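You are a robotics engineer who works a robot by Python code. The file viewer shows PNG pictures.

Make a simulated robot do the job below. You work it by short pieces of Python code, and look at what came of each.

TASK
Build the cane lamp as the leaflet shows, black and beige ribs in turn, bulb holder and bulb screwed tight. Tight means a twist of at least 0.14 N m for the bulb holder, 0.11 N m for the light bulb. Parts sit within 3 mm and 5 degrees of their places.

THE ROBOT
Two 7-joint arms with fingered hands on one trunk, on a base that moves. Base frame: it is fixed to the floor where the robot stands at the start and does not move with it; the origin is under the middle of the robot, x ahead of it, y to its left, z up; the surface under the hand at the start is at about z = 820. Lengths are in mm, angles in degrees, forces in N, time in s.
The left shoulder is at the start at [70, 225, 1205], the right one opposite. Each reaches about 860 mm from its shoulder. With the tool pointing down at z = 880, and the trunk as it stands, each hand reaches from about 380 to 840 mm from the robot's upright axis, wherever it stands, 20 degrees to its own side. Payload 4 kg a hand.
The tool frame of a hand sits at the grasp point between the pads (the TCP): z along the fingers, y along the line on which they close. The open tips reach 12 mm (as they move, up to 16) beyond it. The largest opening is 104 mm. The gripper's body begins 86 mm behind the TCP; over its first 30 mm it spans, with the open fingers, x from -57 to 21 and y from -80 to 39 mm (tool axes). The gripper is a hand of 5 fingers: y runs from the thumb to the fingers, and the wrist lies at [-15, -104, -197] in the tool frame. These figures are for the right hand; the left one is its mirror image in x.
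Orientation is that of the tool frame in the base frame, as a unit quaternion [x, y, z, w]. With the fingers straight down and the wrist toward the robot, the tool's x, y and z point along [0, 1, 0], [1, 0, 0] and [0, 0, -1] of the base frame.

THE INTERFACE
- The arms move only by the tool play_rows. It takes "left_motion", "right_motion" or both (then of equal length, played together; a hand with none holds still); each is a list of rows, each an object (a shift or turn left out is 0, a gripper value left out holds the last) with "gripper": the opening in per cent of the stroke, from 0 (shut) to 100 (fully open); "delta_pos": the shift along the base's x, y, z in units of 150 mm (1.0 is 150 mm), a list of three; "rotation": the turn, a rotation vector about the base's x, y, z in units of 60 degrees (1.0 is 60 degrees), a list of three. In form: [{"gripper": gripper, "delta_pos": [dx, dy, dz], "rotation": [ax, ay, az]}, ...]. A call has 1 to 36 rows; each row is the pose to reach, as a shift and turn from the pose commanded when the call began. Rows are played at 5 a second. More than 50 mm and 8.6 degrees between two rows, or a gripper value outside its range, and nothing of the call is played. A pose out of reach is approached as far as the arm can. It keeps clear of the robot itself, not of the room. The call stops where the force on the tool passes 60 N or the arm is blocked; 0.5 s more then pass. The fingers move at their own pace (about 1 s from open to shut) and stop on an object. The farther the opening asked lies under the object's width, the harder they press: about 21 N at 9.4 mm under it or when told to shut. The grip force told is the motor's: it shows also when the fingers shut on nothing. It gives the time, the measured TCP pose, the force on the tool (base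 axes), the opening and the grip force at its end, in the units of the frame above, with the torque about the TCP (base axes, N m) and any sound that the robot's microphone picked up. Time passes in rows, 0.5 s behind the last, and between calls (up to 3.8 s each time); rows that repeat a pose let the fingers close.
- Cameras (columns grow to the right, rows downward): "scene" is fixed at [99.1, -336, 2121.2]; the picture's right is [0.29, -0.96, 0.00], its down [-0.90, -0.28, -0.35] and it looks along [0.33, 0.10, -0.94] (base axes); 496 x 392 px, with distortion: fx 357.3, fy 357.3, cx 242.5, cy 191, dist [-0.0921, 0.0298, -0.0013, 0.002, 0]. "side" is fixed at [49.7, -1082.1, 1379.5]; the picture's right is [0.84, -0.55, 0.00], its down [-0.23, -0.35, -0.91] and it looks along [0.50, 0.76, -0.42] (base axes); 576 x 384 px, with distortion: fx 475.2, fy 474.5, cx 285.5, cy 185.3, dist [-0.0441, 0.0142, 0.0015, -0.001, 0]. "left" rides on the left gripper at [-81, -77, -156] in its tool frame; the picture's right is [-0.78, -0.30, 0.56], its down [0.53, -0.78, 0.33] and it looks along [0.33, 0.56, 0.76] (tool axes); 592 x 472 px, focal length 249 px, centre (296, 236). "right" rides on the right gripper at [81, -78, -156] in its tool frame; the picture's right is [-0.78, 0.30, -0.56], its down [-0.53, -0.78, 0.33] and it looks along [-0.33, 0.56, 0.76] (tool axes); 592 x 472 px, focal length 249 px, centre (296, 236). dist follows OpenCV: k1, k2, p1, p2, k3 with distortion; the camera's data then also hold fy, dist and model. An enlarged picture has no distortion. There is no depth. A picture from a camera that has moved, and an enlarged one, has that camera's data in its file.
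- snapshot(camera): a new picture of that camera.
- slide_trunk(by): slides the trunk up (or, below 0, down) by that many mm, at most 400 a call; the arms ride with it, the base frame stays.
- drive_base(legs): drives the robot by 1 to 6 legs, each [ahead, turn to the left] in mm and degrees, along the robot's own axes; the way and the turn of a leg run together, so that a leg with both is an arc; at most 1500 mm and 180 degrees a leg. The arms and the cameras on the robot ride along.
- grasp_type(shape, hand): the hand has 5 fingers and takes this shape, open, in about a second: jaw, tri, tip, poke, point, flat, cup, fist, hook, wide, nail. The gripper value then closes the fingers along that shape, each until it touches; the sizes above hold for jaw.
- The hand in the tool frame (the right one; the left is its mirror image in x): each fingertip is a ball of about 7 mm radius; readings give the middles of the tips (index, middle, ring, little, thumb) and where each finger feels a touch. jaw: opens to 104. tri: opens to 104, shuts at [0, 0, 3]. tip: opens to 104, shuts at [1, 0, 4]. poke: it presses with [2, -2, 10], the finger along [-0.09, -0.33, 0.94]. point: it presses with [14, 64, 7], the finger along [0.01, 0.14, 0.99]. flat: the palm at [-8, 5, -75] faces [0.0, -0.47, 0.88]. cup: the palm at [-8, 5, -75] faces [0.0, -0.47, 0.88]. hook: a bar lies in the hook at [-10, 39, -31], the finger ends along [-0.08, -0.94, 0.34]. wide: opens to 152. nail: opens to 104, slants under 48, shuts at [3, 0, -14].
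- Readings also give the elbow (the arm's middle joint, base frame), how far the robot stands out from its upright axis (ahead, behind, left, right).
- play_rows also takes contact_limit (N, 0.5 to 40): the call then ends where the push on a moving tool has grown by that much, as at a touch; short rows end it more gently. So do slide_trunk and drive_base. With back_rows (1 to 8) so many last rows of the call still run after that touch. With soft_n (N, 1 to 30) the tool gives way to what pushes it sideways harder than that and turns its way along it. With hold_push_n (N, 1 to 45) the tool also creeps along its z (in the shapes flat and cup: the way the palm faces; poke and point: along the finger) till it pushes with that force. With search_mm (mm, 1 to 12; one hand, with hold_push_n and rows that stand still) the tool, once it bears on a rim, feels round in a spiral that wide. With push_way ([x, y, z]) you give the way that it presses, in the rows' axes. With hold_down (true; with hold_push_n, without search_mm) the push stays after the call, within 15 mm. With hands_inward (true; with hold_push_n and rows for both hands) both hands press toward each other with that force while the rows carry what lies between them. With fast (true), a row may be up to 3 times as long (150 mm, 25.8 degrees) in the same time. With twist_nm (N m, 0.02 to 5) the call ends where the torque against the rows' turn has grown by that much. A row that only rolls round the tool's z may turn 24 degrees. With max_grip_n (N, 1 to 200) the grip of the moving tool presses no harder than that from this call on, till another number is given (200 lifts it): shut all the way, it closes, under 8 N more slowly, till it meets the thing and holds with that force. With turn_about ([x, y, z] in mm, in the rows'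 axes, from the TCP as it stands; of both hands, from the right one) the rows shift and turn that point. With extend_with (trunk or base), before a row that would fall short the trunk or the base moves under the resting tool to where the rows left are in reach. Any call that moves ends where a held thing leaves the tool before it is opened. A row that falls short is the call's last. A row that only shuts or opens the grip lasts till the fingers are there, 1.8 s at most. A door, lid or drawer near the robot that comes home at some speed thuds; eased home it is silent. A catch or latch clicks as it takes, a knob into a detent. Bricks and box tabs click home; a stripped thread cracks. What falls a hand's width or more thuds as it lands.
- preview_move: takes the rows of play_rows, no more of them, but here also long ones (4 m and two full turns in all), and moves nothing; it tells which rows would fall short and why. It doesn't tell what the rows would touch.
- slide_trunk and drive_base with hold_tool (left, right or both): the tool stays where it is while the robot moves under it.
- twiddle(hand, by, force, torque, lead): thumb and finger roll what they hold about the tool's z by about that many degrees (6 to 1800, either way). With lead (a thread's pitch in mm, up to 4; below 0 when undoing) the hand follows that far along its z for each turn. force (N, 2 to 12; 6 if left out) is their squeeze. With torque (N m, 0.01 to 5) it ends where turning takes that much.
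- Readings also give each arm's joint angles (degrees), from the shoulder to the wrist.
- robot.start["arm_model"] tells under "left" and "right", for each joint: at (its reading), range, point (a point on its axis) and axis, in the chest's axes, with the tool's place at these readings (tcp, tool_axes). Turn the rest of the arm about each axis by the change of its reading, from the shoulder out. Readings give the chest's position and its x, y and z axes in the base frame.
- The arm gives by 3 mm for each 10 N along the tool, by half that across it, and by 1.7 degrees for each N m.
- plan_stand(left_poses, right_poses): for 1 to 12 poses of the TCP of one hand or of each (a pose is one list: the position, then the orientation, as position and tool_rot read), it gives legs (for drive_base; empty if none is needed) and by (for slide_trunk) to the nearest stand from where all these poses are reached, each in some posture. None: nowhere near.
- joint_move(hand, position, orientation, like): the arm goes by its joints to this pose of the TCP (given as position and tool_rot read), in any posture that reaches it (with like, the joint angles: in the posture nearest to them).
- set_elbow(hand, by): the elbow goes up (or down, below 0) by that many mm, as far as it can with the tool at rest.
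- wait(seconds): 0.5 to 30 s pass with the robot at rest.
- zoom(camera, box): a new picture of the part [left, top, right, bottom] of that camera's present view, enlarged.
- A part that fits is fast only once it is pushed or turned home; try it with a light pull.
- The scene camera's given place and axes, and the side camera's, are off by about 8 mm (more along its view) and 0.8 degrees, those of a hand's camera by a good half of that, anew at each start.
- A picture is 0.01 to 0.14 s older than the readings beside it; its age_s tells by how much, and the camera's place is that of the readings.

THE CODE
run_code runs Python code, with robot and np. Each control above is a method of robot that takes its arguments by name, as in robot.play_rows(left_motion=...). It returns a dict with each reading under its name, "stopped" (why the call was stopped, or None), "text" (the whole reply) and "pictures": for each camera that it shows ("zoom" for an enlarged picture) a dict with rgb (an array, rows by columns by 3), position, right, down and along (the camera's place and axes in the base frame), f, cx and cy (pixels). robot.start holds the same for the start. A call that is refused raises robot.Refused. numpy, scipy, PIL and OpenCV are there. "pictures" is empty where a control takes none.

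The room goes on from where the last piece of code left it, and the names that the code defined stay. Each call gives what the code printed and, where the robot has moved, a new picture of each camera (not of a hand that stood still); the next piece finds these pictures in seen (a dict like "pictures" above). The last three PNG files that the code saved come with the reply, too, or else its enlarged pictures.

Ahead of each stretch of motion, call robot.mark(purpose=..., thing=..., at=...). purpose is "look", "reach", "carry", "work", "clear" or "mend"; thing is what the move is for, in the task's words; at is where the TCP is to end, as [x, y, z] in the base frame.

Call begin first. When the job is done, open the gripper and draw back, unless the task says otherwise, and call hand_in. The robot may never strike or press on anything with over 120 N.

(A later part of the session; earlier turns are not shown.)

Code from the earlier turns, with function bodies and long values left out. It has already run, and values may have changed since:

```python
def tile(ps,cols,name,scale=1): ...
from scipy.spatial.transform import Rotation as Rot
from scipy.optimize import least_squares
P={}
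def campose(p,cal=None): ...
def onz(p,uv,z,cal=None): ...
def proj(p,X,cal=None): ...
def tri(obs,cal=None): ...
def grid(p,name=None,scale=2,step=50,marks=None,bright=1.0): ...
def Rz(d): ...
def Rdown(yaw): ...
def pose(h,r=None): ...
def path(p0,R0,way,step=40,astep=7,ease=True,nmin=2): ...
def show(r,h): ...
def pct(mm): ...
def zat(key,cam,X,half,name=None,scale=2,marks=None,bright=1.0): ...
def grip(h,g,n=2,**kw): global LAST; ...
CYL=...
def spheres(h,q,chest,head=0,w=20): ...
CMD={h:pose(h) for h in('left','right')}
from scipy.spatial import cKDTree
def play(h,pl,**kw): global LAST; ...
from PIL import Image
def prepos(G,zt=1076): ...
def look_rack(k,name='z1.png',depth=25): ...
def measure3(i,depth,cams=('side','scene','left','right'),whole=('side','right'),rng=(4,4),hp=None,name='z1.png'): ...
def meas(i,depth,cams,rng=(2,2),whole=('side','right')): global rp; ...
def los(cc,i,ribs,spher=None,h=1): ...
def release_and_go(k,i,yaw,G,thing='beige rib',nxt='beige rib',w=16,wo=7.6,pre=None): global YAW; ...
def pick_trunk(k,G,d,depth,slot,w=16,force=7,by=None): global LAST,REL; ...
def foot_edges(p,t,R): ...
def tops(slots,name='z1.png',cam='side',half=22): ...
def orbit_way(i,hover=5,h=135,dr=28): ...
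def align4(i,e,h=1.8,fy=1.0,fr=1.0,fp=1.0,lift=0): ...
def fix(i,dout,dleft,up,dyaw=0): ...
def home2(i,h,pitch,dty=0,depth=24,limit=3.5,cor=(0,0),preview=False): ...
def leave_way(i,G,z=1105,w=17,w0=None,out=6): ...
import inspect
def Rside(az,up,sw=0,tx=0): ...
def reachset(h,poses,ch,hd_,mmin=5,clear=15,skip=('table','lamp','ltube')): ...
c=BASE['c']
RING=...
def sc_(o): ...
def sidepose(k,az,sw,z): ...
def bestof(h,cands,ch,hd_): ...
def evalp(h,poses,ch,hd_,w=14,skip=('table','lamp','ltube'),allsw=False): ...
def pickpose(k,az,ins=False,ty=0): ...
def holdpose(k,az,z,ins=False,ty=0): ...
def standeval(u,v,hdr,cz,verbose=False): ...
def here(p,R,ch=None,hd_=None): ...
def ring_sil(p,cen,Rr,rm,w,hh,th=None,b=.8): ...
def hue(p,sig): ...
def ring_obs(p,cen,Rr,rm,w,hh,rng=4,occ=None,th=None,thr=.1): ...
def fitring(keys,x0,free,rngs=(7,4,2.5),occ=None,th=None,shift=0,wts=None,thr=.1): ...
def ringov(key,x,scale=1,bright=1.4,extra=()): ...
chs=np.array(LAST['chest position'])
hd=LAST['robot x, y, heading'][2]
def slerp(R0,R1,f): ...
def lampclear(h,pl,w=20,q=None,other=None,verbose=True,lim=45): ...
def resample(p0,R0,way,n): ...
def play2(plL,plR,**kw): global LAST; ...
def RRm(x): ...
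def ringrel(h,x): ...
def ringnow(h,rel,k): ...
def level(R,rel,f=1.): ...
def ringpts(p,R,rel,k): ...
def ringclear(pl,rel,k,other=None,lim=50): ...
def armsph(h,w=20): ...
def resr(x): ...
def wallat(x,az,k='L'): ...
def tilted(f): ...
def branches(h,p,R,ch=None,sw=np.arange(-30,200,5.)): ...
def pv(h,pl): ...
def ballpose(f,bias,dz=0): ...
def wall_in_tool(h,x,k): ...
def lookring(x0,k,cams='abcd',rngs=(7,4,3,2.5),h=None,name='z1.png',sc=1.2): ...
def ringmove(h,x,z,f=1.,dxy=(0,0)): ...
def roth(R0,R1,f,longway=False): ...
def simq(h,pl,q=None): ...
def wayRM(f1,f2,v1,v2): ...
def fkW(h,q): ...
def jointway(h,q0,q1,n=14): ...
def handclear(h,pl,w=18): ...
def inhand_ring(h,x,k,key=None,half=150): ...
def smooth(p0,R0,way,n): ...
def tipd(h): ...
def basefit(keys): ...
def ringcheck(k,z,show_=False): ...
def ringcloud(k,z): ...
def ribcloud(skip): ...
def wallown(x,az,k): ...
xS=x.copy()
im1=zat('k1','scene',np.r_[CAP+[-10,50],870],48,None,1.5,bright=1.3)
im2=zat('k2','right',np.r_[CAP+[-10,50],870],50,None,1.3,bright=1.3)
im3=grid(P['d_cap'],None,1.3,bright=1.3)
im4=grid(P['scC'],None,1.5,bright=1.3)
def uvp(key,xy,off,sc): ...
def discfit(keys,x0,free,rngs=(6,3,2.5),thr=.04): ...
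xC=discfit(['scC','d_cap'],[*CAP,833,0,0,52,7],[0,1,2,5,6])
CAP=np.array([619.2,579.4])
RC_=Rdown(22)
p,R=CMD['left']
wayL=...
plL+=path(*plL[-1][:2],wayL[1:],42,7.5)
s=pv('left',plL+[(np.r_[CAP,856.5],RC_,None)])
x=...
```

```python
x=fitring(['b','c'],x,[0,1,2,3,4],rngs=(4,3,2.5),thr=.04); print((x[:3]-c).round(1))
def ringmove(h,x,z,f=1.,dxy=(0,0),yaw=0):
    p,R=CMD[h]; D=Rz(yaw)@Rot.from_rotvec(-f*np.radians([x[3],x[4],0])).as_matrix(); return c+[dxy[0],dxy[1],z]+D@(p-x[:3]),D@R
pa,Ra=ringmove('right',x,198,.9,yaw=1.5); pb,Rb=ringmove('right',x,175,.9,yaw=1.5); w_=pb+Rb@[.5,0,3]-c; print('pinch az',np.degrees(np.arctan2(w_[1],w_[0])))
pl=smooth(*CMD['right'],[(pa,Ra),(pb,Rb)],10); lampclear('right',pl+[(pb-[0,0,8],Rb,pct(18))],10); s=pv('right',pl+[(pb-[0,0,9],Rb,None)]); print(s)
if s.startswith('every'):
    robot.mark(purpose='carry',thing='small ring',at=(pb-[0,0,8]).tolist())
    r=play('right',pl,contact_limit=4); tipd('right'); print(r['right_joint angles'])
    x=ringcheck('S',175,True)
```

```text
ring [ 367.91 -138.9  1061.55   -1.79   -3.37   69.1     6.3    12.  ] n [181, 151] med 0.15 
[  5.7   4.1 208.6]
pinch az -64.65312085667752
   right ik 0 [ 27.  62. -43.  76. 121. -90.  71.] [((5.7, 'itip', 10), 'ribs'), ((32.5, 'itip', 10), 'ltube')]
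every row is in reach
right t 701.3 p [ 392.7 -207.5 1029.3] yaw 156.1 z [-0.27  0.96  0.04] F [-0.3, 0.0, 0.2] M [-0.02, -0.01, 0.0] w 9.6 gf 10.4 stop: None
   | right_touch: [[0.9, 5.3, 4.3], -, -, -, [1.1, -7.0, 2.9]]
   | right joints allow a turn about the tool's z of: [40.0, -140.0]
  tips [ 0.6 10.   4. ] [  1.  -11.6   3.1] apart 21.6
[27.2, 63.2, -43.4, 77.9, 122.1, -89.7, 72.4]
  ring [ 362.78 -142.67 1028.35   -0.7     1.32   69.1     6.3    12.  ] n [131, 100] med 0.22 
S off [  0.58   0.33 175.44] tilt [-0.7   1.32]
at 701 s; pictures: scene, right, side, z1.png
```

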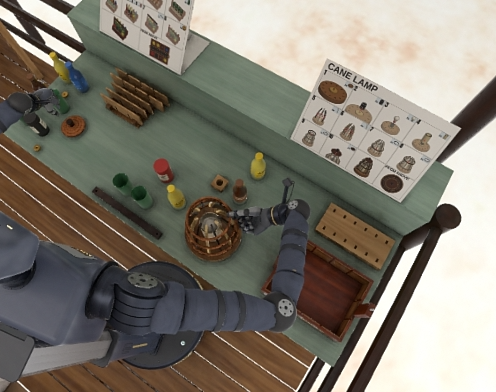

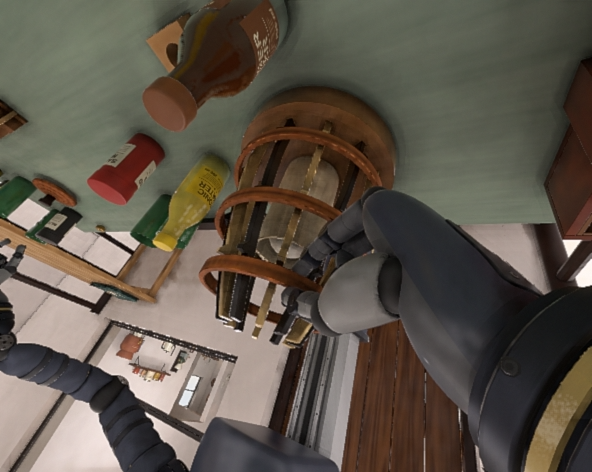

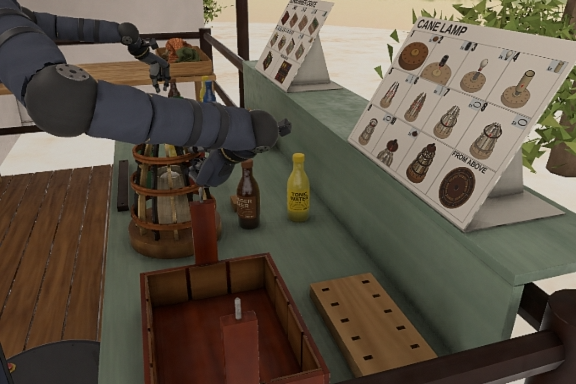

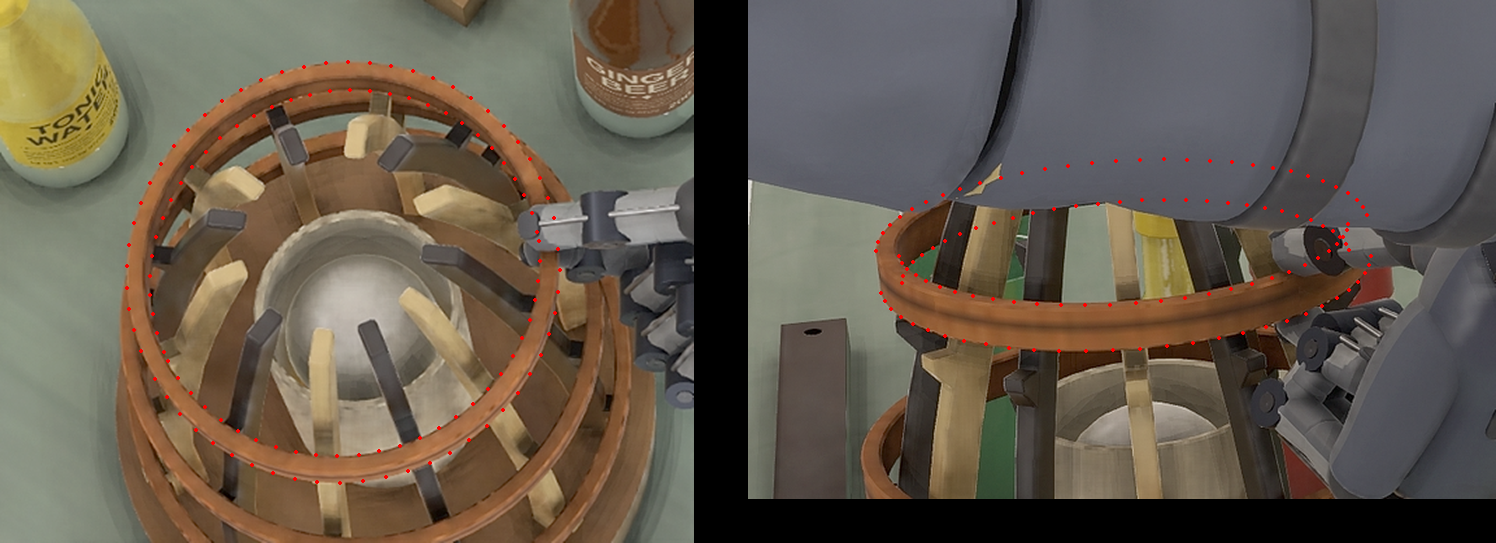

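```python
p,R=CMD['right']; wS=wallown(x,-64,'S'); dz=wS[2]-c[2]-167.0; print(dz)
p1=p+[-.5,-.2,-dz]; pl=smooth(p,R,[(p1,R)],6); r=play('right',pl+[pl[-1]],contact_limit=3); tipd('right')
x=ringcheck('S',167,True)
```

```text
8.500429522133572
right t 702.9 p [ 392.  -208.3 1020.5] yaw 156.1 z [-0.27  0.96  0.04] F [-0.2, -0.9, 0.1] M [0.01, 0.0, 0.0] w 9.6 gf 11.1 stop: None
   | right_touch: [[1.1, 6.1, 4.2], -, -, -, [0.8, -6.9, 2.4]]
   | right joints allow a turn about the tool's z of: [40.0, -140.0]
  tips [ 0.6 10.   4. ] [  0.  -11.9   3.4] apart 21.9
  ring [ 361.41 -142.84 1020.37   -0.01    0.84   69.1     6.3    12.  ] n [132, 111] med 0.24 
S off [ -0.79   0.16 167.46] tilt [-0.01  0.84]
at 703 s; pictures: scene, right, side, z1.png
```

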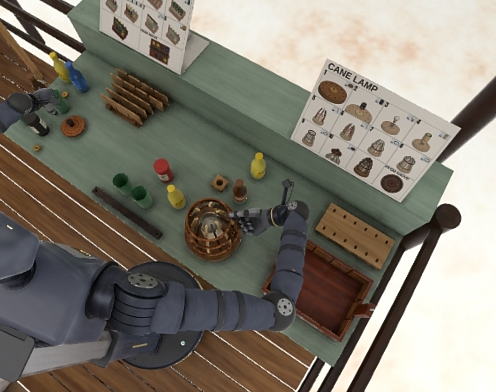

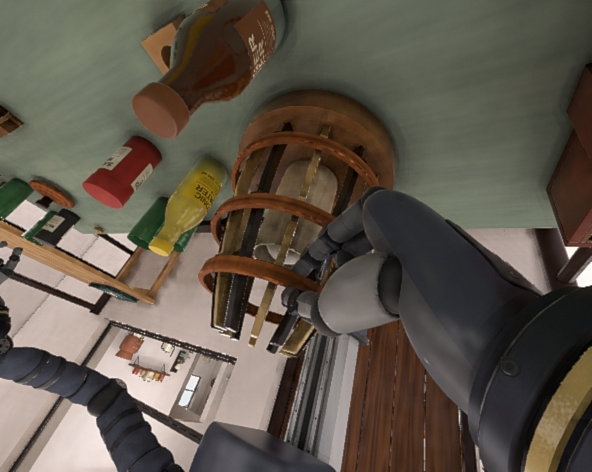

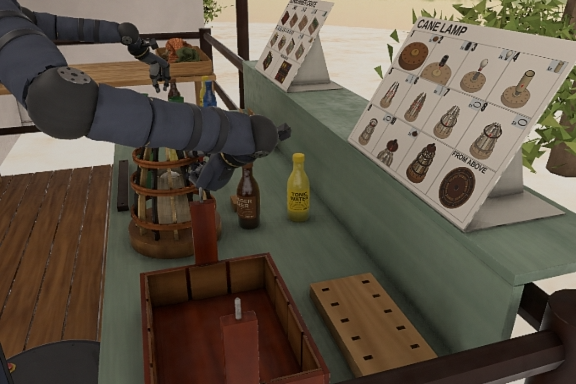

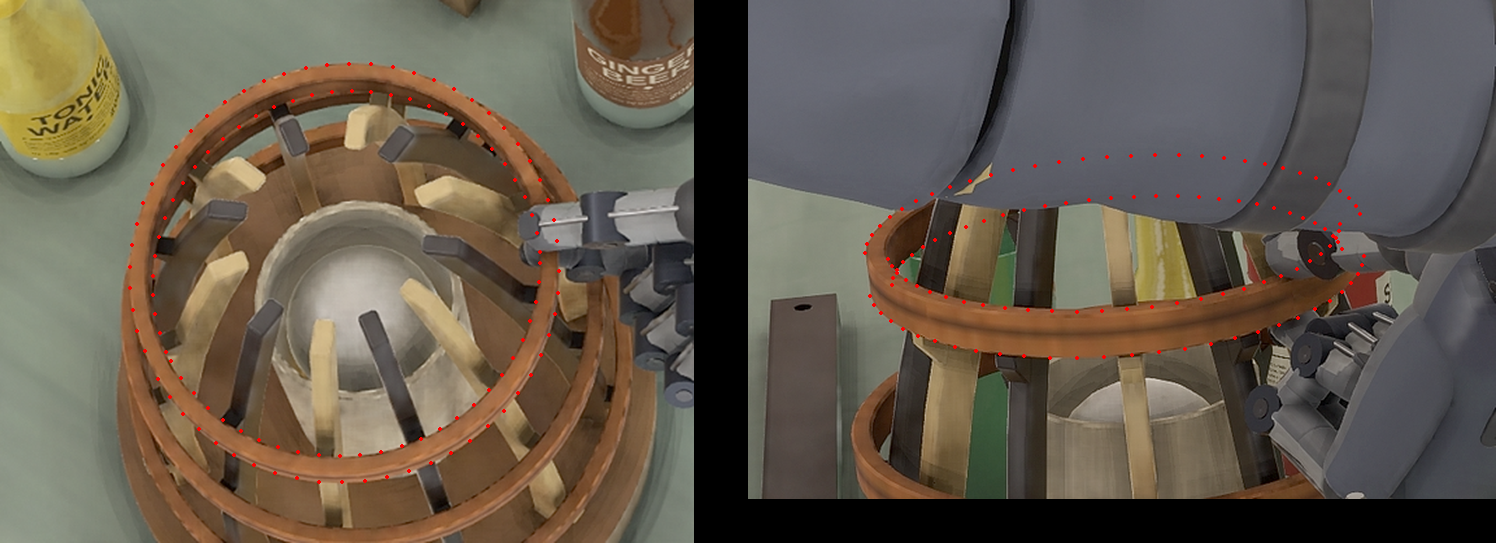

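```python
p,R=CMD['right']; PLACED=[('L',37.5),('M',112.5),('S',167)]; TREE=cKDTree(ribcloud(()))
cs=campose(P['0side'])[1]; L=cs+np.linspace(0,1,60)[:,None,None]*((c+np.array([[0,0,260],[50,-15,215],[-50,15,215]]))-cs); L=L.reshape(-1,3)
for back,z in((70,1150),(70,1190),(50,1210)):
    pe=np.r_[(p-back*R[:,2])[:2],z]; pl=path(p,R,[(p-35*R[:,2],R),(pe,R)],30); Q,em=simq('right',pl); X,r_,n=spheres('right',Q[-1],chs,hd,18)
    print(back,z,round(em),Q[-1].round(),'sight %.0f'%(np.linalg.norm(X[:,None]-L[None],axis=2)-r_[:,None]).min(),pv('right',pl)[:70])
```

```text
70 1150 0 [  46.   71.  -51.   73.  130. -103.   75.] sight 21 every row is in reach
70 1190 0 [  51.   73.  -52.   75.  133. -105.   79.] sight 44 every row is in reach
50 1210 0 [  49.   75.  -48.   81.  134. -104.   84.] sight 55 every row is in reach
at 703 s; pictures: scene, side
```

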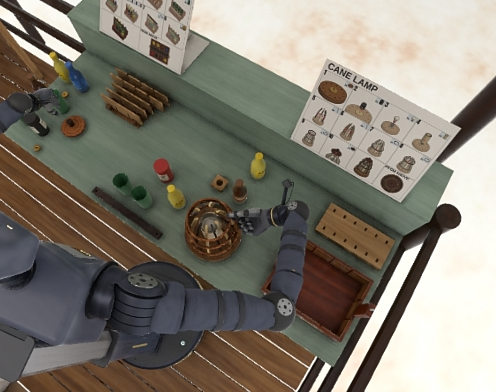

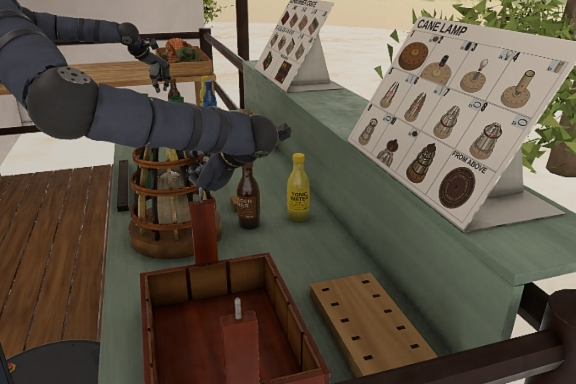

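```python
pe=np.r_[(p-72*R[:,2])[:2],1155]
robot.mark(purpose='clear',thing='small ring',at=pe.tolist())
r=play('right',[(p,R,pct(18))]); pl=[(p-d*R[:,2],R,None) for d in(4,11,21,33)]; pl+=path(*pl[-1][:2],[(p-52*R[:,2]+[0,0,20],R),(pe,R)],30)
lampclear('right',pl,18); r=play('right',pl)
xL=ringcheck('L',37.6); xM=ringcheck('M',112.6); xS=ringcheck('S',167,True)
robot.mark(purpose='reach',thing='cap',at=[*CAP,856.5])
r=robot.grasp_type(shape='tri',hand='left'); LAST=r; show(r,'left'); print(r['left_fingertips'])
zat('a','left',np.r_[CAP,840],75,None); xa=discfit(['a'],xC,[0,1,2])
```

```text
right t 704.1 p [ 392.1 -208.5 1020.7] yaw 155.3 z [-0.27  0.96  0.04] F [0.2, -0.4, 0.7] M [0.01, -0.02, 0.02] w 18.1 gf 0.0 stop: None
   | right_mean force: [0.01, -0.18, -0.01]
   | right joints allow a turn about the tool's z of: [40.0, -140.0]
   right ik 0 [  47.   71.  -52.   73.  131. -104.   75.] [((2.3, 'itip', 0), 'ribs'), ((35.0, 'itip', 0), 'ltube'), ((38.2, 'palm', 4), 'postL')]
right t 706.9 p [ 409.2 -278.7 1153.6] yaw 157.3 z [-0.27  0.96  0.03] F [0.0, -0.6, 0.5] M [0.02, -0.01, 0.02] w 19.7 gf 0.0 stop: None
   | right joints allow a turn about the tool's z of: [20.0, -150.0]
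  ring [ 363.45 -143.55  890.44   -0.15    0.05   91.05    6.3    12.  ] n [39, 98] med 0.23 
L off [ 1.25 -0.55 37.53] tilt [-0.15  0.05]
  ring [ 362.81 -143.9   965.31    0.01   -0.04   82.2     6.3    12.  ] n [92, 152] med 0.20 
M off [  0.61  -0.9  112.4 ] tilt [ 0.01 -0.04]
  ring [ 360.68 -143.   1020.14   -0.13   -0.15   69.1     6.3    12.  ] n [134, 136] med 0.28 
S off [ -1.52   0.   167.23] tilt [-0.13 -0.15]
left t 707.8 p [598.  557.5 998.9] yaw 21.8 z [ 0.  0. -1.] F [0.4, -0.4, 0.1] M [0.01, 0.01, 0.01] w 95.2 gf 0.2 stop: None
[[-8.0, 56.5, 2.4], [7.2, 52.4, 4.7], [25.1, -7.4, -55.5], [37.0, -7.7, -62.2], [-0.1, -57.9, 2.3]]
  disc [619.79 580.92 834.58   0.     0.    51.85   6.96] [120] med 0.09
at 708 s; pictures: scene, right, left, side, z1.png
```

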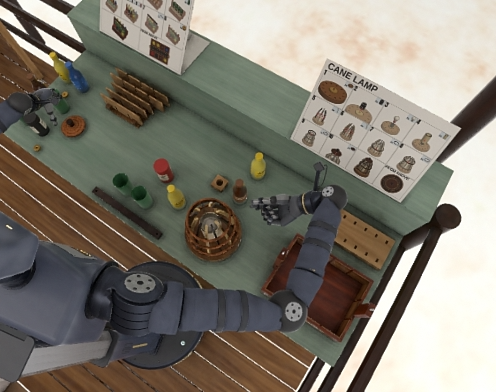

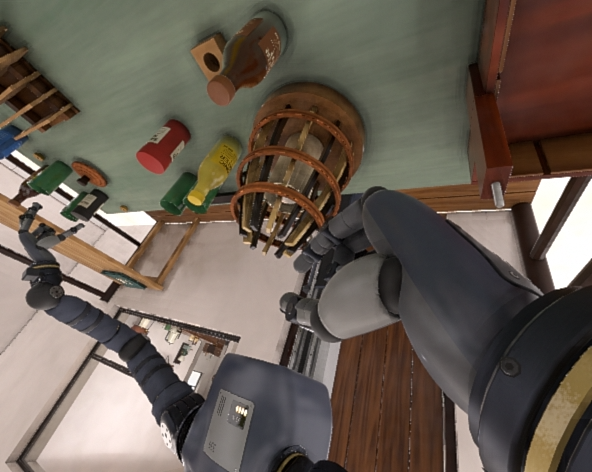

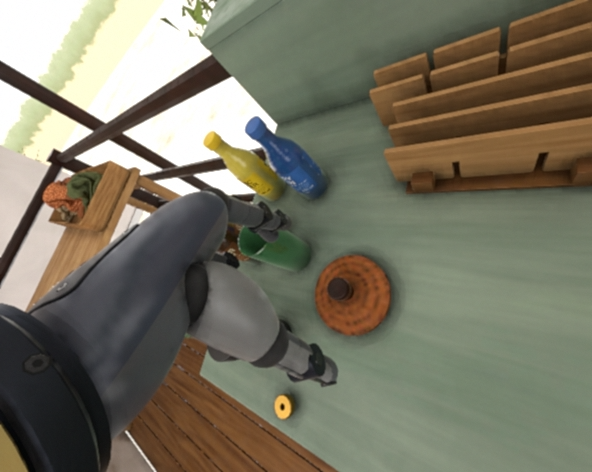

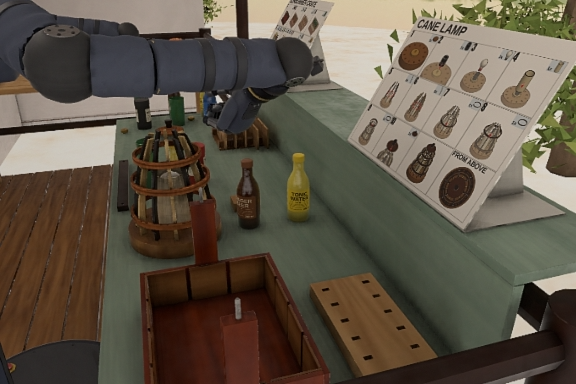

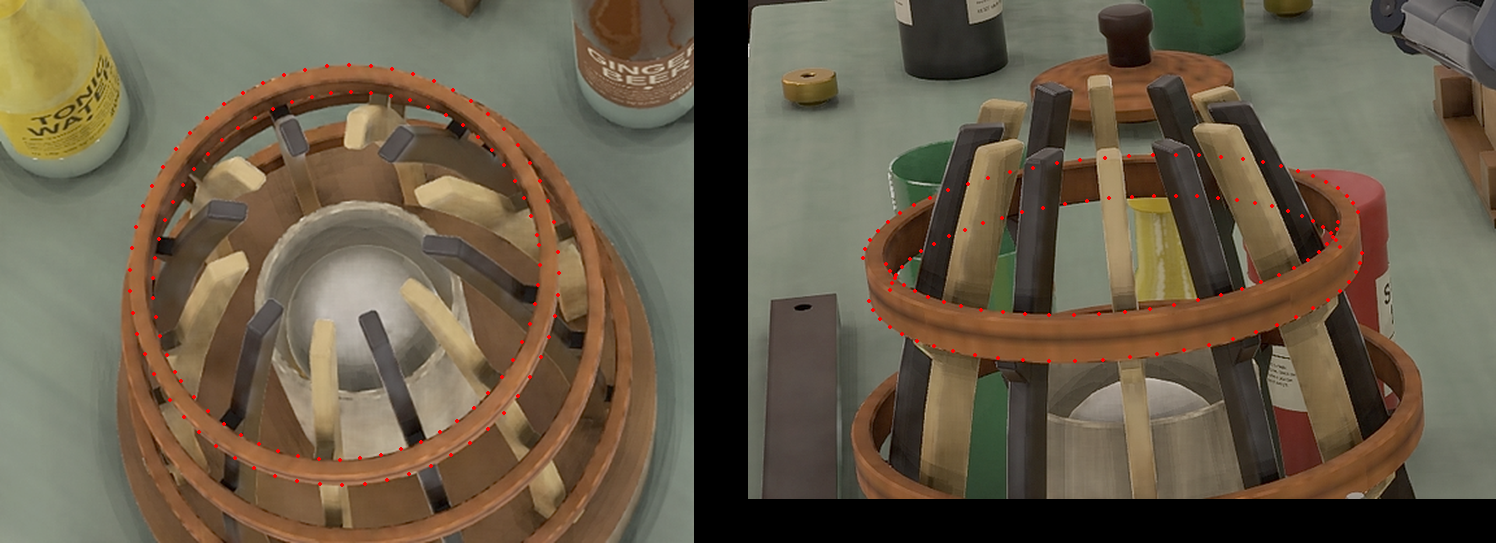

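```python
p,R=CMD['left']; gC=np.array([619.5,580.2,857.5])
way=[(np.r_[CAP+[-4,-4],935],R,pct(42)),(gC+[0,0,32],R,pct(42))]; pl=path(p,R,way,20,5); pl+=path(*pl[-1][:2],[(gC,R,pct(42))],9,5)
lampclear('left',pl,42); s=pv('left',pl); print(s)
if s.startswith('every'):
    r=play('left',pl[:-6]); r=play('left',pl[-6:],contact_limit=4); print(r['left_fingertips'])
    zat('a','left',np.r_[CAP,840],100,None); xa=discfit(['a'],xC,[0,1,2]); p,R=pose('left'); print('disc centre in tool',((xa[:3]-p)@R).round(1))
    T_=(np.array(r['left_fingertips'])@R.T+p)[[0,1,4]]; zat('f','right',p,49,None); zat('g','side',p,16,None)
    tile([grid(P[k],None,1,bright=1.4,marks=[(proj(P[k],T_),(0,255,0))]) for k in 'afg'],3,'z1.png')
```

```text
left ik 0 [ 37.  47. -51.  55.  38. -36.  42.] [((27.9, 'rpip', 13), 'g3')]
every row is in reach
left t 710.1 p [617.9 580.4 890.2] yaw 21.8 z [ 0.  0. -1.] F [0.0, 0.1, 0.1] M [0.01, -0.03, -0.01] w 40.5 gf 0.0 stop: None
   | left joints allow a turn about the tool's z of: [20.0, -80.0]
left t 711.9 p [619.7 580.  856.4] yaw 22.2 z [-0. -0. -1.] F [-0.7, -0.3, -0.6] M [0.02, 0.02, 0.03] w 40.1 gf 0.0 stop: None
   | left joints allow a turn about the tool's z of: [10.0, -70.0]
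[[-8.1, 28.7, 4.0], [7.5, 27.8, 4.9], [25.1, -7.4, -55.5], [35.5, -7.9, -61.6], [-0.2, -29.2, 2.5]]
  disc [619.16 580.59 834.     0.     0.    51.85   6.96] [85] med 0.07
disc centre in tool [ 0.7 -0.2 22.4]
at 712 s; pictures: scene, left, side, z1.png
```

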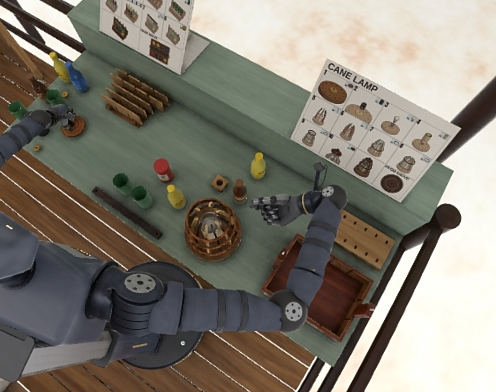

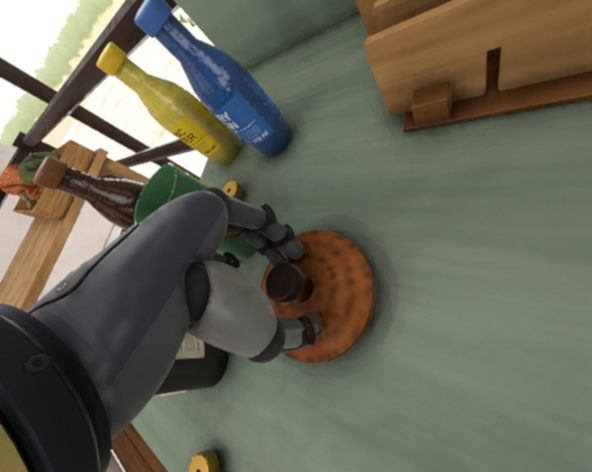

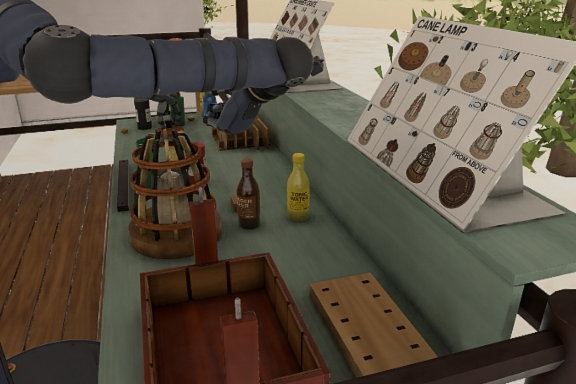

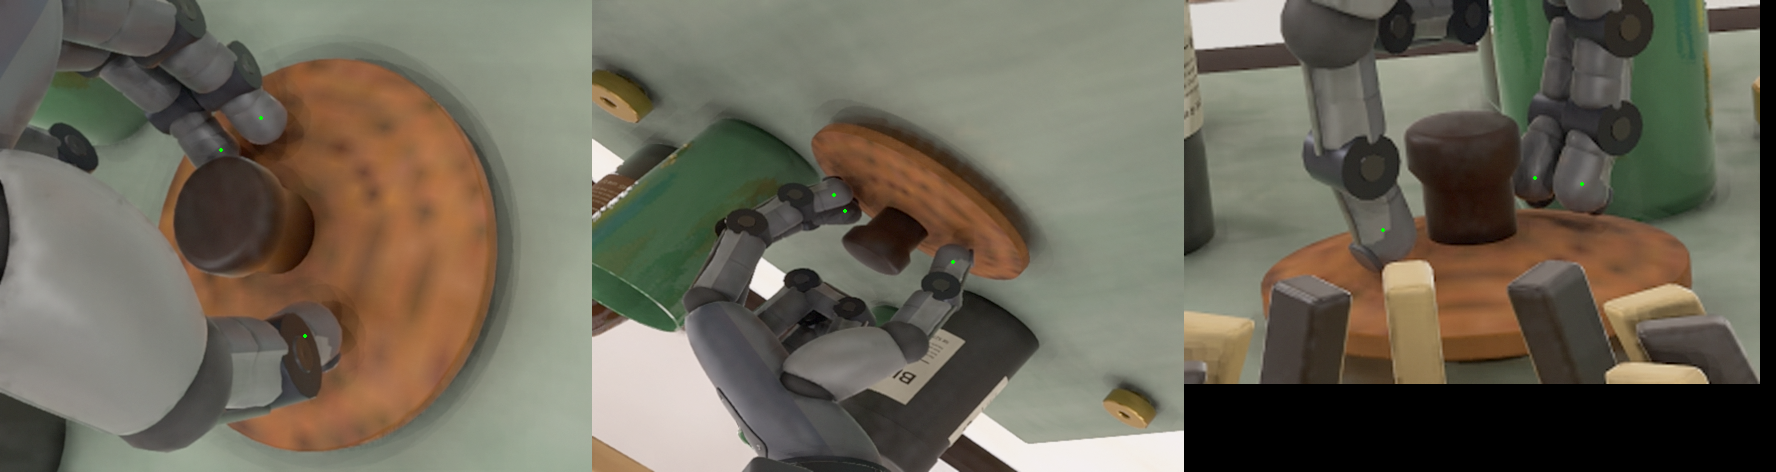

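```python
p,R=CMD['left']; p1=p+R@[.7,0,0]+[0,0,2.5]
r=play('left',[(p1,R,pct(32)),(p1,R,0),(p1,R,0),(p1,R,0),(p1,R,0),(p1,R,0)],max_grip_n=12); print(r['left_fingertips'])
if r['left_grasp_force']<9: r=grip('left',0,1)
robot.mark(purpose='carry',thing='cap',at=(c+[0,0,239]).tolist())
p,R=CMD['left']; r=play('left',smooth(p,R,[(p+[0,0,45],R)],8)+[(p+[0,0,45],R,None)]); print(r['left_fingertips'])
x0=xa.copy(); x0[2]+=45; zat('a','left',x0[:3],100,None); xa=discfit(['a'],x0,[0,1,2,3,4]); p,R=pose('left'); relC=ringrel('left',xa); print(relC)
zat('f','right',p,49,None); zat('g','side',p+[0,0,-15],20,None)
tile([grid(P[k],None,1,bright=1.5) for k in 'afg'],3,'z1.png')
```

```text
left t 714.2 p [619.3 580.4 859.7] yaw 22.2 z [-0.  0. -1.] F [0.6, -0.4, 0.5] M [0.01, -0.03, 0.0] w 14.1 gf 9.0 stop: None
   | left_mean force: [-0.08, 0.07, 0.24]
   | left_touch: [[-4.5, 8.6, 2.9], [7.5, 9.6, 4.3], -, -, [0.8, -11.7, 0.8]]
   | left joints allow a turn about the tool's z of: [10.0, -70.0]
[[-8.7, 10.9, 3.1], [8.7, 14.4, 4.0], [25.6, -6.6, -63.1], [35.6, -8.2, -67.5], [0.1, -17.2, 3.4]]
left t 716.1 p [618.3 581.4 905.2] yaw 22.2 z [-0. -0. -1.] F [0.9, -0.1, -0.8] M [-0.01, 0.04, -0.02] w 14.7 gf 12.0 stop: None
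   | left_touch: [[-5.1, 8.2, 4.2], [7.1, 10.2, 4.3], -, -, [0.4, -11.1, 1.3]]
   | left joints allow a turn about the tool's z of: [20.0, -80.0]
[[-8.7, 10.9, 3.1], [8.5, 14.0, 4.4], [25.0, -5.1, -66.0], [37.4, -4.5, -69.4], [-0.4, -15.4, 3.6]]
  disc [617.85 582.57 879.44  -2.49   1.36  51.85   6.96] [85] med 0.04
(array([ 1.24,  0.1 , 25.76]), array([ 0.03,  0.04, -1.  ]))
at 716 s; pictures: scene, left, side, z1.png
```

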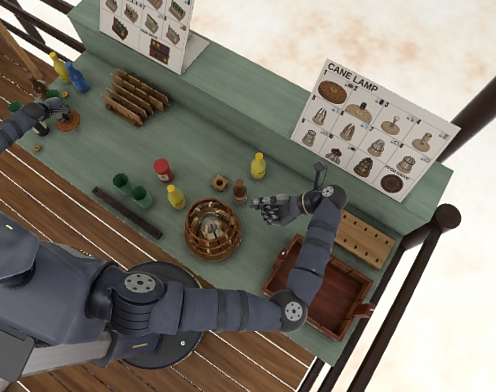

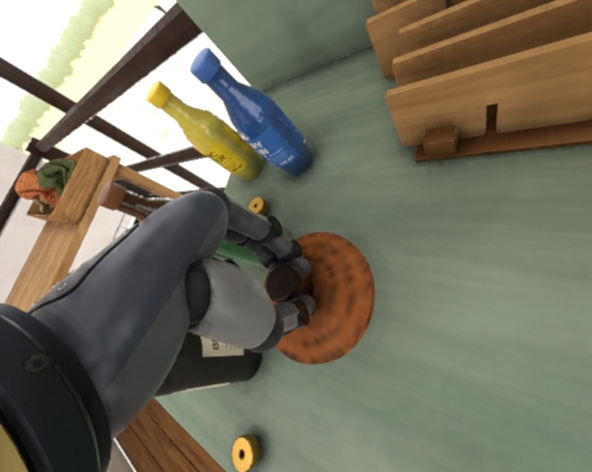

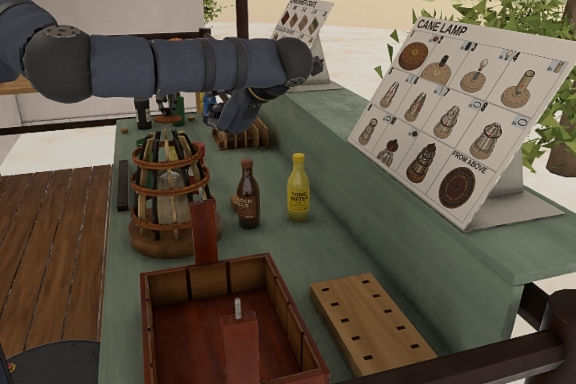

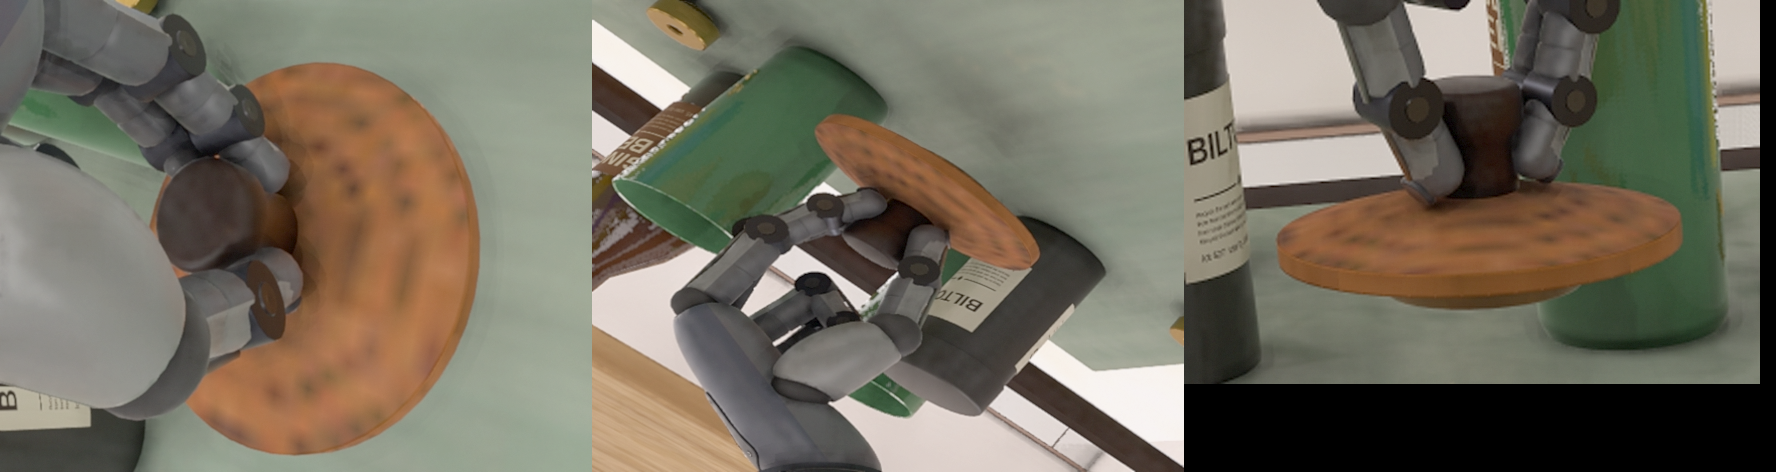

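```python
p,R=CMD['left']; Rl=level(R,relC,.9); RH_=Rz(-70)@Rl; pH=c+[0,0,210+3.5+10+14]-RH_@relC[0]
way=[(p+[-25,-35,110],slerp(R,Rl,.7)),(np.array([490,250,1125.]),Rz(-35)@Rl),(pH+[12,55,32],Rz(-66)@Rl),(pH+[0,0,10],RH_),(pH,RH_)]
pl=smooth(p,R,way,32); print(np.linalg.norm(np.diff([o[0] for o in pl],axis=0),axis=1).max())
RING['C']=dict(r=46,z=210); lampclear('left',pl,20,other=armsph('right',20)); ringclear(pl,(relC[0]+[0,0,7],relC[1]),'C',armsph('right',20))
s=pv('left',pl+[(pH-[0,0,26],RH_,None)]); print(s)
if s.startswith('every'):
    r=play('left',pl); print(r['left_joint angles'])
    x0=ringnow('left',relC,'C'); x0=np.r_[x0[:5],51.85,6.96]
    zat('a','left',x0[:3],115,None); zat('b','scene',x0[:3],30,None); zat('c','side',x0[:3]-[0,0,10],34,None); zat('d','right',x0[:3],65,None)
    print(x0.round(1)); tile([grid(P[k],None,1.2,bright=1.4,marks=[proj(P[k],ring_sil(P[k],x0[:3],RRm(x0),45.85,12,6.96)[0][::2])]) for k in 'abcd'],2,'z1.png')
```

```text
36.16765658881165
   left ik 0 [ 82. -10. -94.  99.  45. -75.  69.] [((28.5, 'rpip', 0), 'g3'), ((41.4, 'ttip', 31), 'ribs')]
   ring [((14.9, 31), 'ribs'), ((24.3, 0), 'g3')]
every row is in reach
left t 723.1 p [ 359.8 -145.4 1115.2] yaw -47.9 z [ 0.04 -0.01 -1.  ] F [-0.3, -0.4, -0.2] M [0.04, -0.04, -0.01] w 14.2 gf 11.8 stop: None
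   | left_touch: [[-6.1, 8.0, 3.3], [7.1, 9.9, 4.5], -, -, [-0.4, -10.8, 2.4]]
   | left joints allow a turn about the tool's z of: [100.0, -30.0]
[73.6, -10.3, -87.5, 99.6, 39.8, -80.3, 62.1]
[ 361.9 -144.9 1089.5   -0.2    0.2   51.8    7. ]
at 723 s; pictures: scene, left, side, z1.png
```

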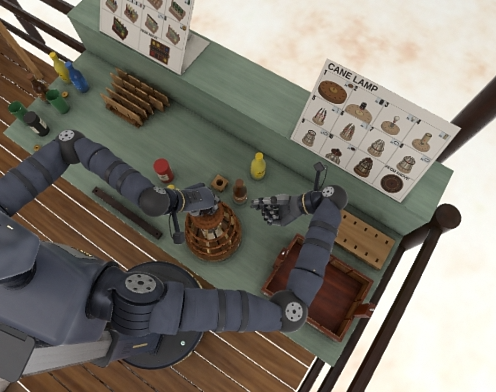

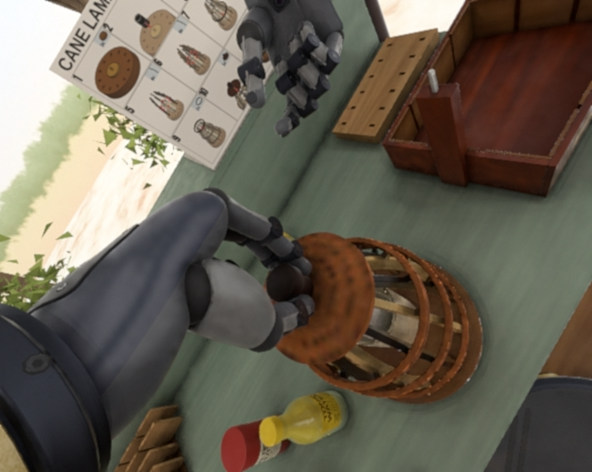

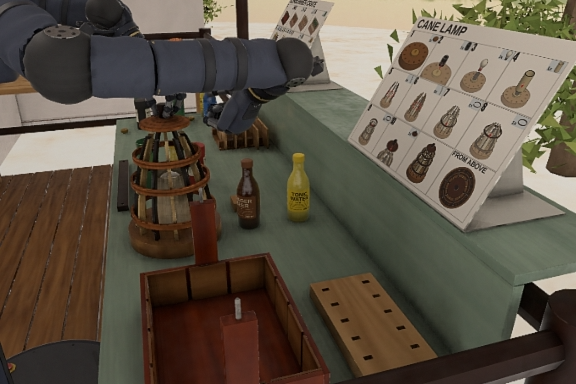

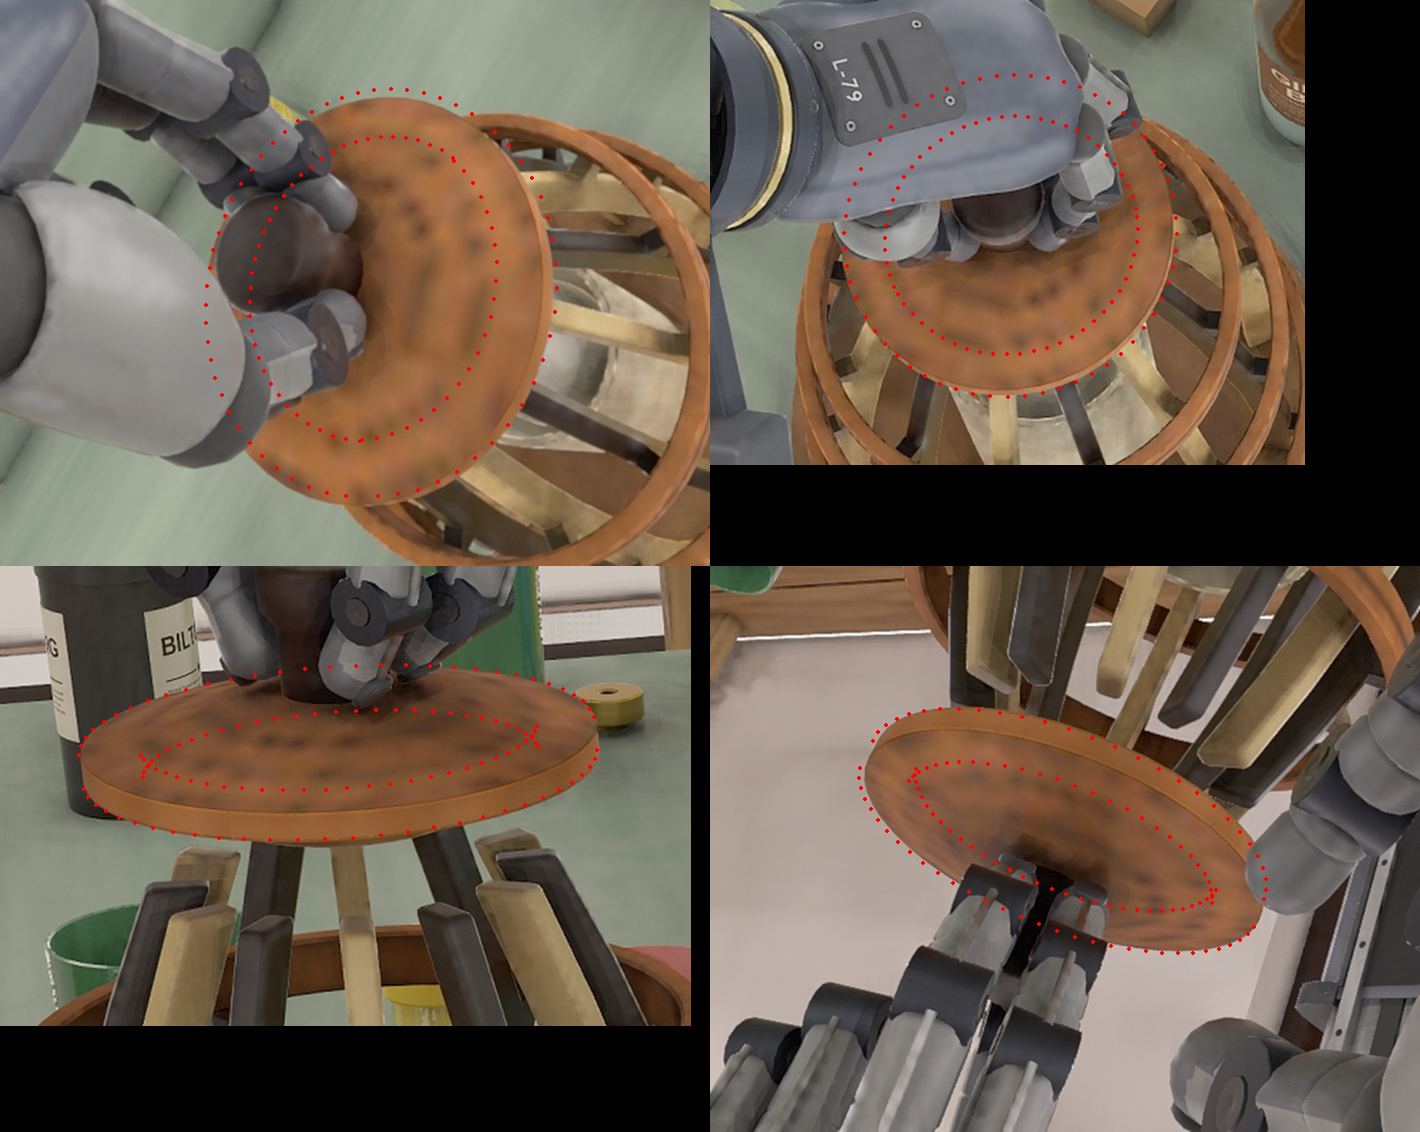

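```python
pts=np.array([(357,146),(386,157),(418,191),(425,246),(408,283),(368,311),(324,321),(277,303),(243,256),(245,211),(260,185),(298,154)])/1.4
X=onz(P['b2'],pts,1062.5)-c; print('radii',np.linalg.norm(X[:,:2],axis=1).round(1),'mean',X[:,:2].mean(0).round(1))
xb=discfit(['b','c'],x0,[0,1,2,3,4],rngs=(4,3,2.5),thr=.03); print((xb[:3]-c).round(2))
xd=discfit(['d'],xb,[0,1,2,3,4],rngs=(4,3,2.5),thr=.03)
def discov(k,x,sc=1.2): return grid(P[k],None,sc,bright=1.4,marks=[proj(P[k],ring_sil(P[k],x[:3],RRm(x),45.85,12,6.96)[0][np.linalg.norm(ring_sil(P[k],x[:3],RRm(x),45.85,12,6.96)[0]-x[:3],axis=1)>48][::2])])
tile([discov('b',xb,1.4),discov('c',xb,1.3)],2,'z1.png')
```

```text
radii [30.  30.1 30.1 29.9 29.9 29.2 30.3 30.2 30.9 30.6 29.9 29.7] mean [0.4 0.5]
  disc [ 362.17 -143.94 1088.77    0.34    0.48   51.85    6.96] [61, 111] med 0.19
[ -0.03  -0.94 235.86]
  disc [ 360.18 -143.86 1087.76    0.43    0.26   51.85    6.96] [94] med 0.07
at 723 s; pictures: z1.png
```

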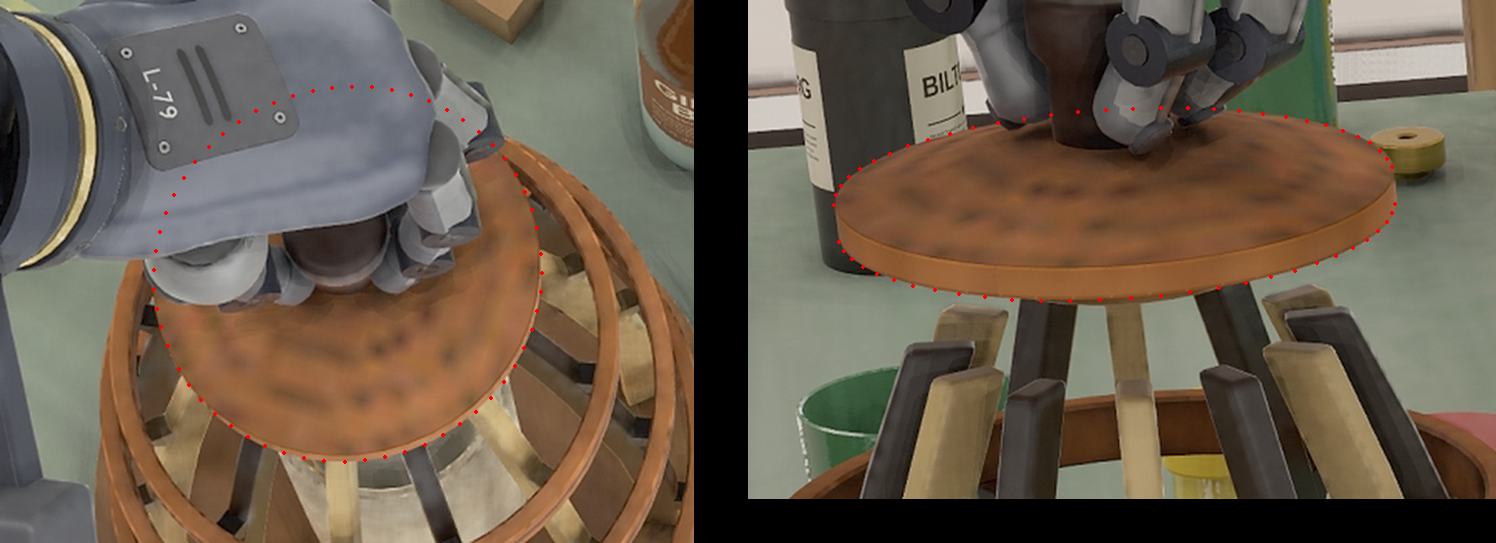

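```python
p,R=CMD['left']; D=Rot.from_rotvec(-np.radians([.3,.35,0])).as_matrix(); p1=c+[0,0.1,xb[2]-c[2]]+D@(p-xb[:3]); R1=D@R
robot.mark(purpose='work',thing='cap',at=(p1-[0,0,23]).tolist())
pl=[(p1-[0,0,z],R1,None) for z in(2.5,6,9.5,12.5,15,17.5,19.5,21,22.2,23.2,24.2)]
r=play('left',pl,contact_limit=2.8); print(p[2]-CMD['left'][0][2])
x0=xb.copy(); x0[:3]=c+[0,0,213]
def capcheck(x0):
    zat('b','scene',x0[:3],30,None); zat('c','side',x0[:3]-[0,0,10],34,None); zat('d','right',x0[:3],65,None)
    xb=discfit(['b','c'],x0,[0,1,2,3,4],rngs=(4,3,2.5),thr=.03); print('cap off',(xb[:3]-c).round(2),'tilt',xb[3:5].round(2)); tile([discov('b',xb,1.2),discov('c',xb,1.2),grid(P['d'],None,1,bright=1.4)],3,'z1.png'); return xb
xb=capcheck(x0)
```

```text
left t 725.5 p [ 358.8 -143.4 1092.4] yaw -47.9 z [ 0.04 -0.01 -1.  ] F [-0.2, 0.2, 0.3] M [-0.01, -0.04, 0.01] w 14.3 gf 11.8 stop: None
   | left_touch: [[-5.8, 7.3, 2.9], [6.7, 10.2, 3.6], -, -, [-0.6, -11.0, 2.0]]
   | left joints allow a turn about the tool's z of: [100.0, -30.0]
23.98088374221743
  disc [ 362.52 -141.72 1066.08    0.24   -0.03   51.85    6.96] [62, 106] med 0.20
cap off [  0.32   1.28 213.17] tilt [ 0.24 -0.03]
at 726 s; pictures: scene, left, side
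```

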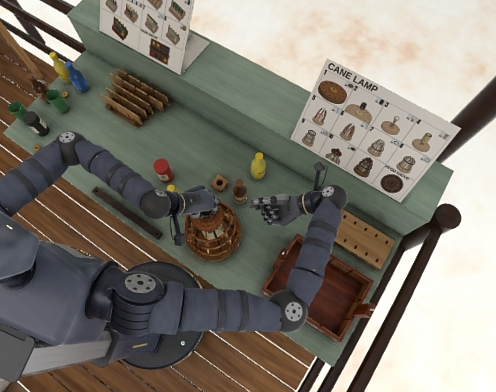

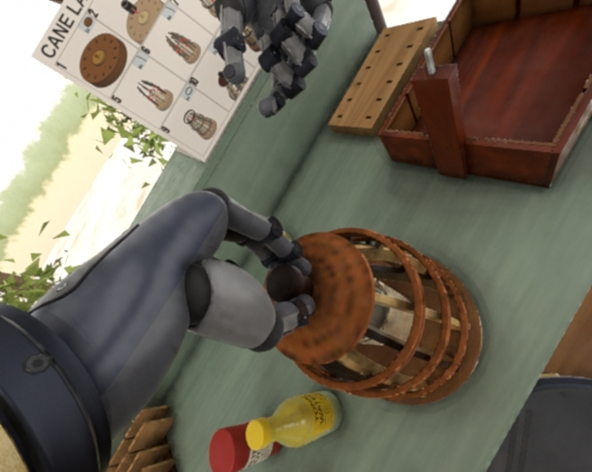

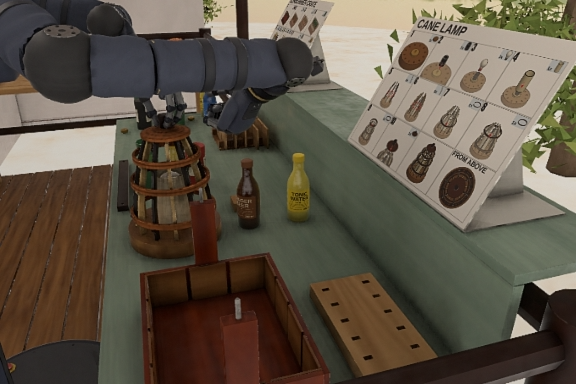

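```python
p,R=CMD['left']; p1=p+[-.2,-.9,0]
r=play('left',[(p1,R,None)]+[(p1-[0,0,z],R,None) for z in(.5,1.1,1.7,2.3,2.9,3.5)],contact_limit=3.5); print(p[2]-CMD['left'][0][2])
xb=capcheck(xb)
Image.open('z1.png').save('z3.png')
```

```text
left t 727.3 p [ 359.6 -145.5 1091.5] yaw -47.9 z [ 0.04 -0.01 -1.  ] F [0.6, 0.2, 1.1] M [0.02, -0.01, -0.01] w 14.3 gf 11.8 stop: stopped in row 6 (left hand): the force on the tool changed by as much as was asked; the commanded pose now lies on the row's line, as far along as the tool got
   | left_touch: [[-6.4, 8.4, 3.3], [6.5, 9.1, 4.7], -, -, [-0.1, -10.8, 2.8]]
   | left joints allow a turn about the tool's z of: [100.0, -30.0]
   | stopped in row 6 (left hand): the force on the tool changed by as much as was asked; the commanded pose now lies on the row's line, as far along as the tool got
0.36553701746993283
  disc [ 361.81 -142.33 1066.21    0.17    0.13   51.85    6.96] [63, 105] med 0.15
cap off [ -0.39   0.67 213.29] tilt [0.17 0.13]
at 727 s; pictures: scene, side
```

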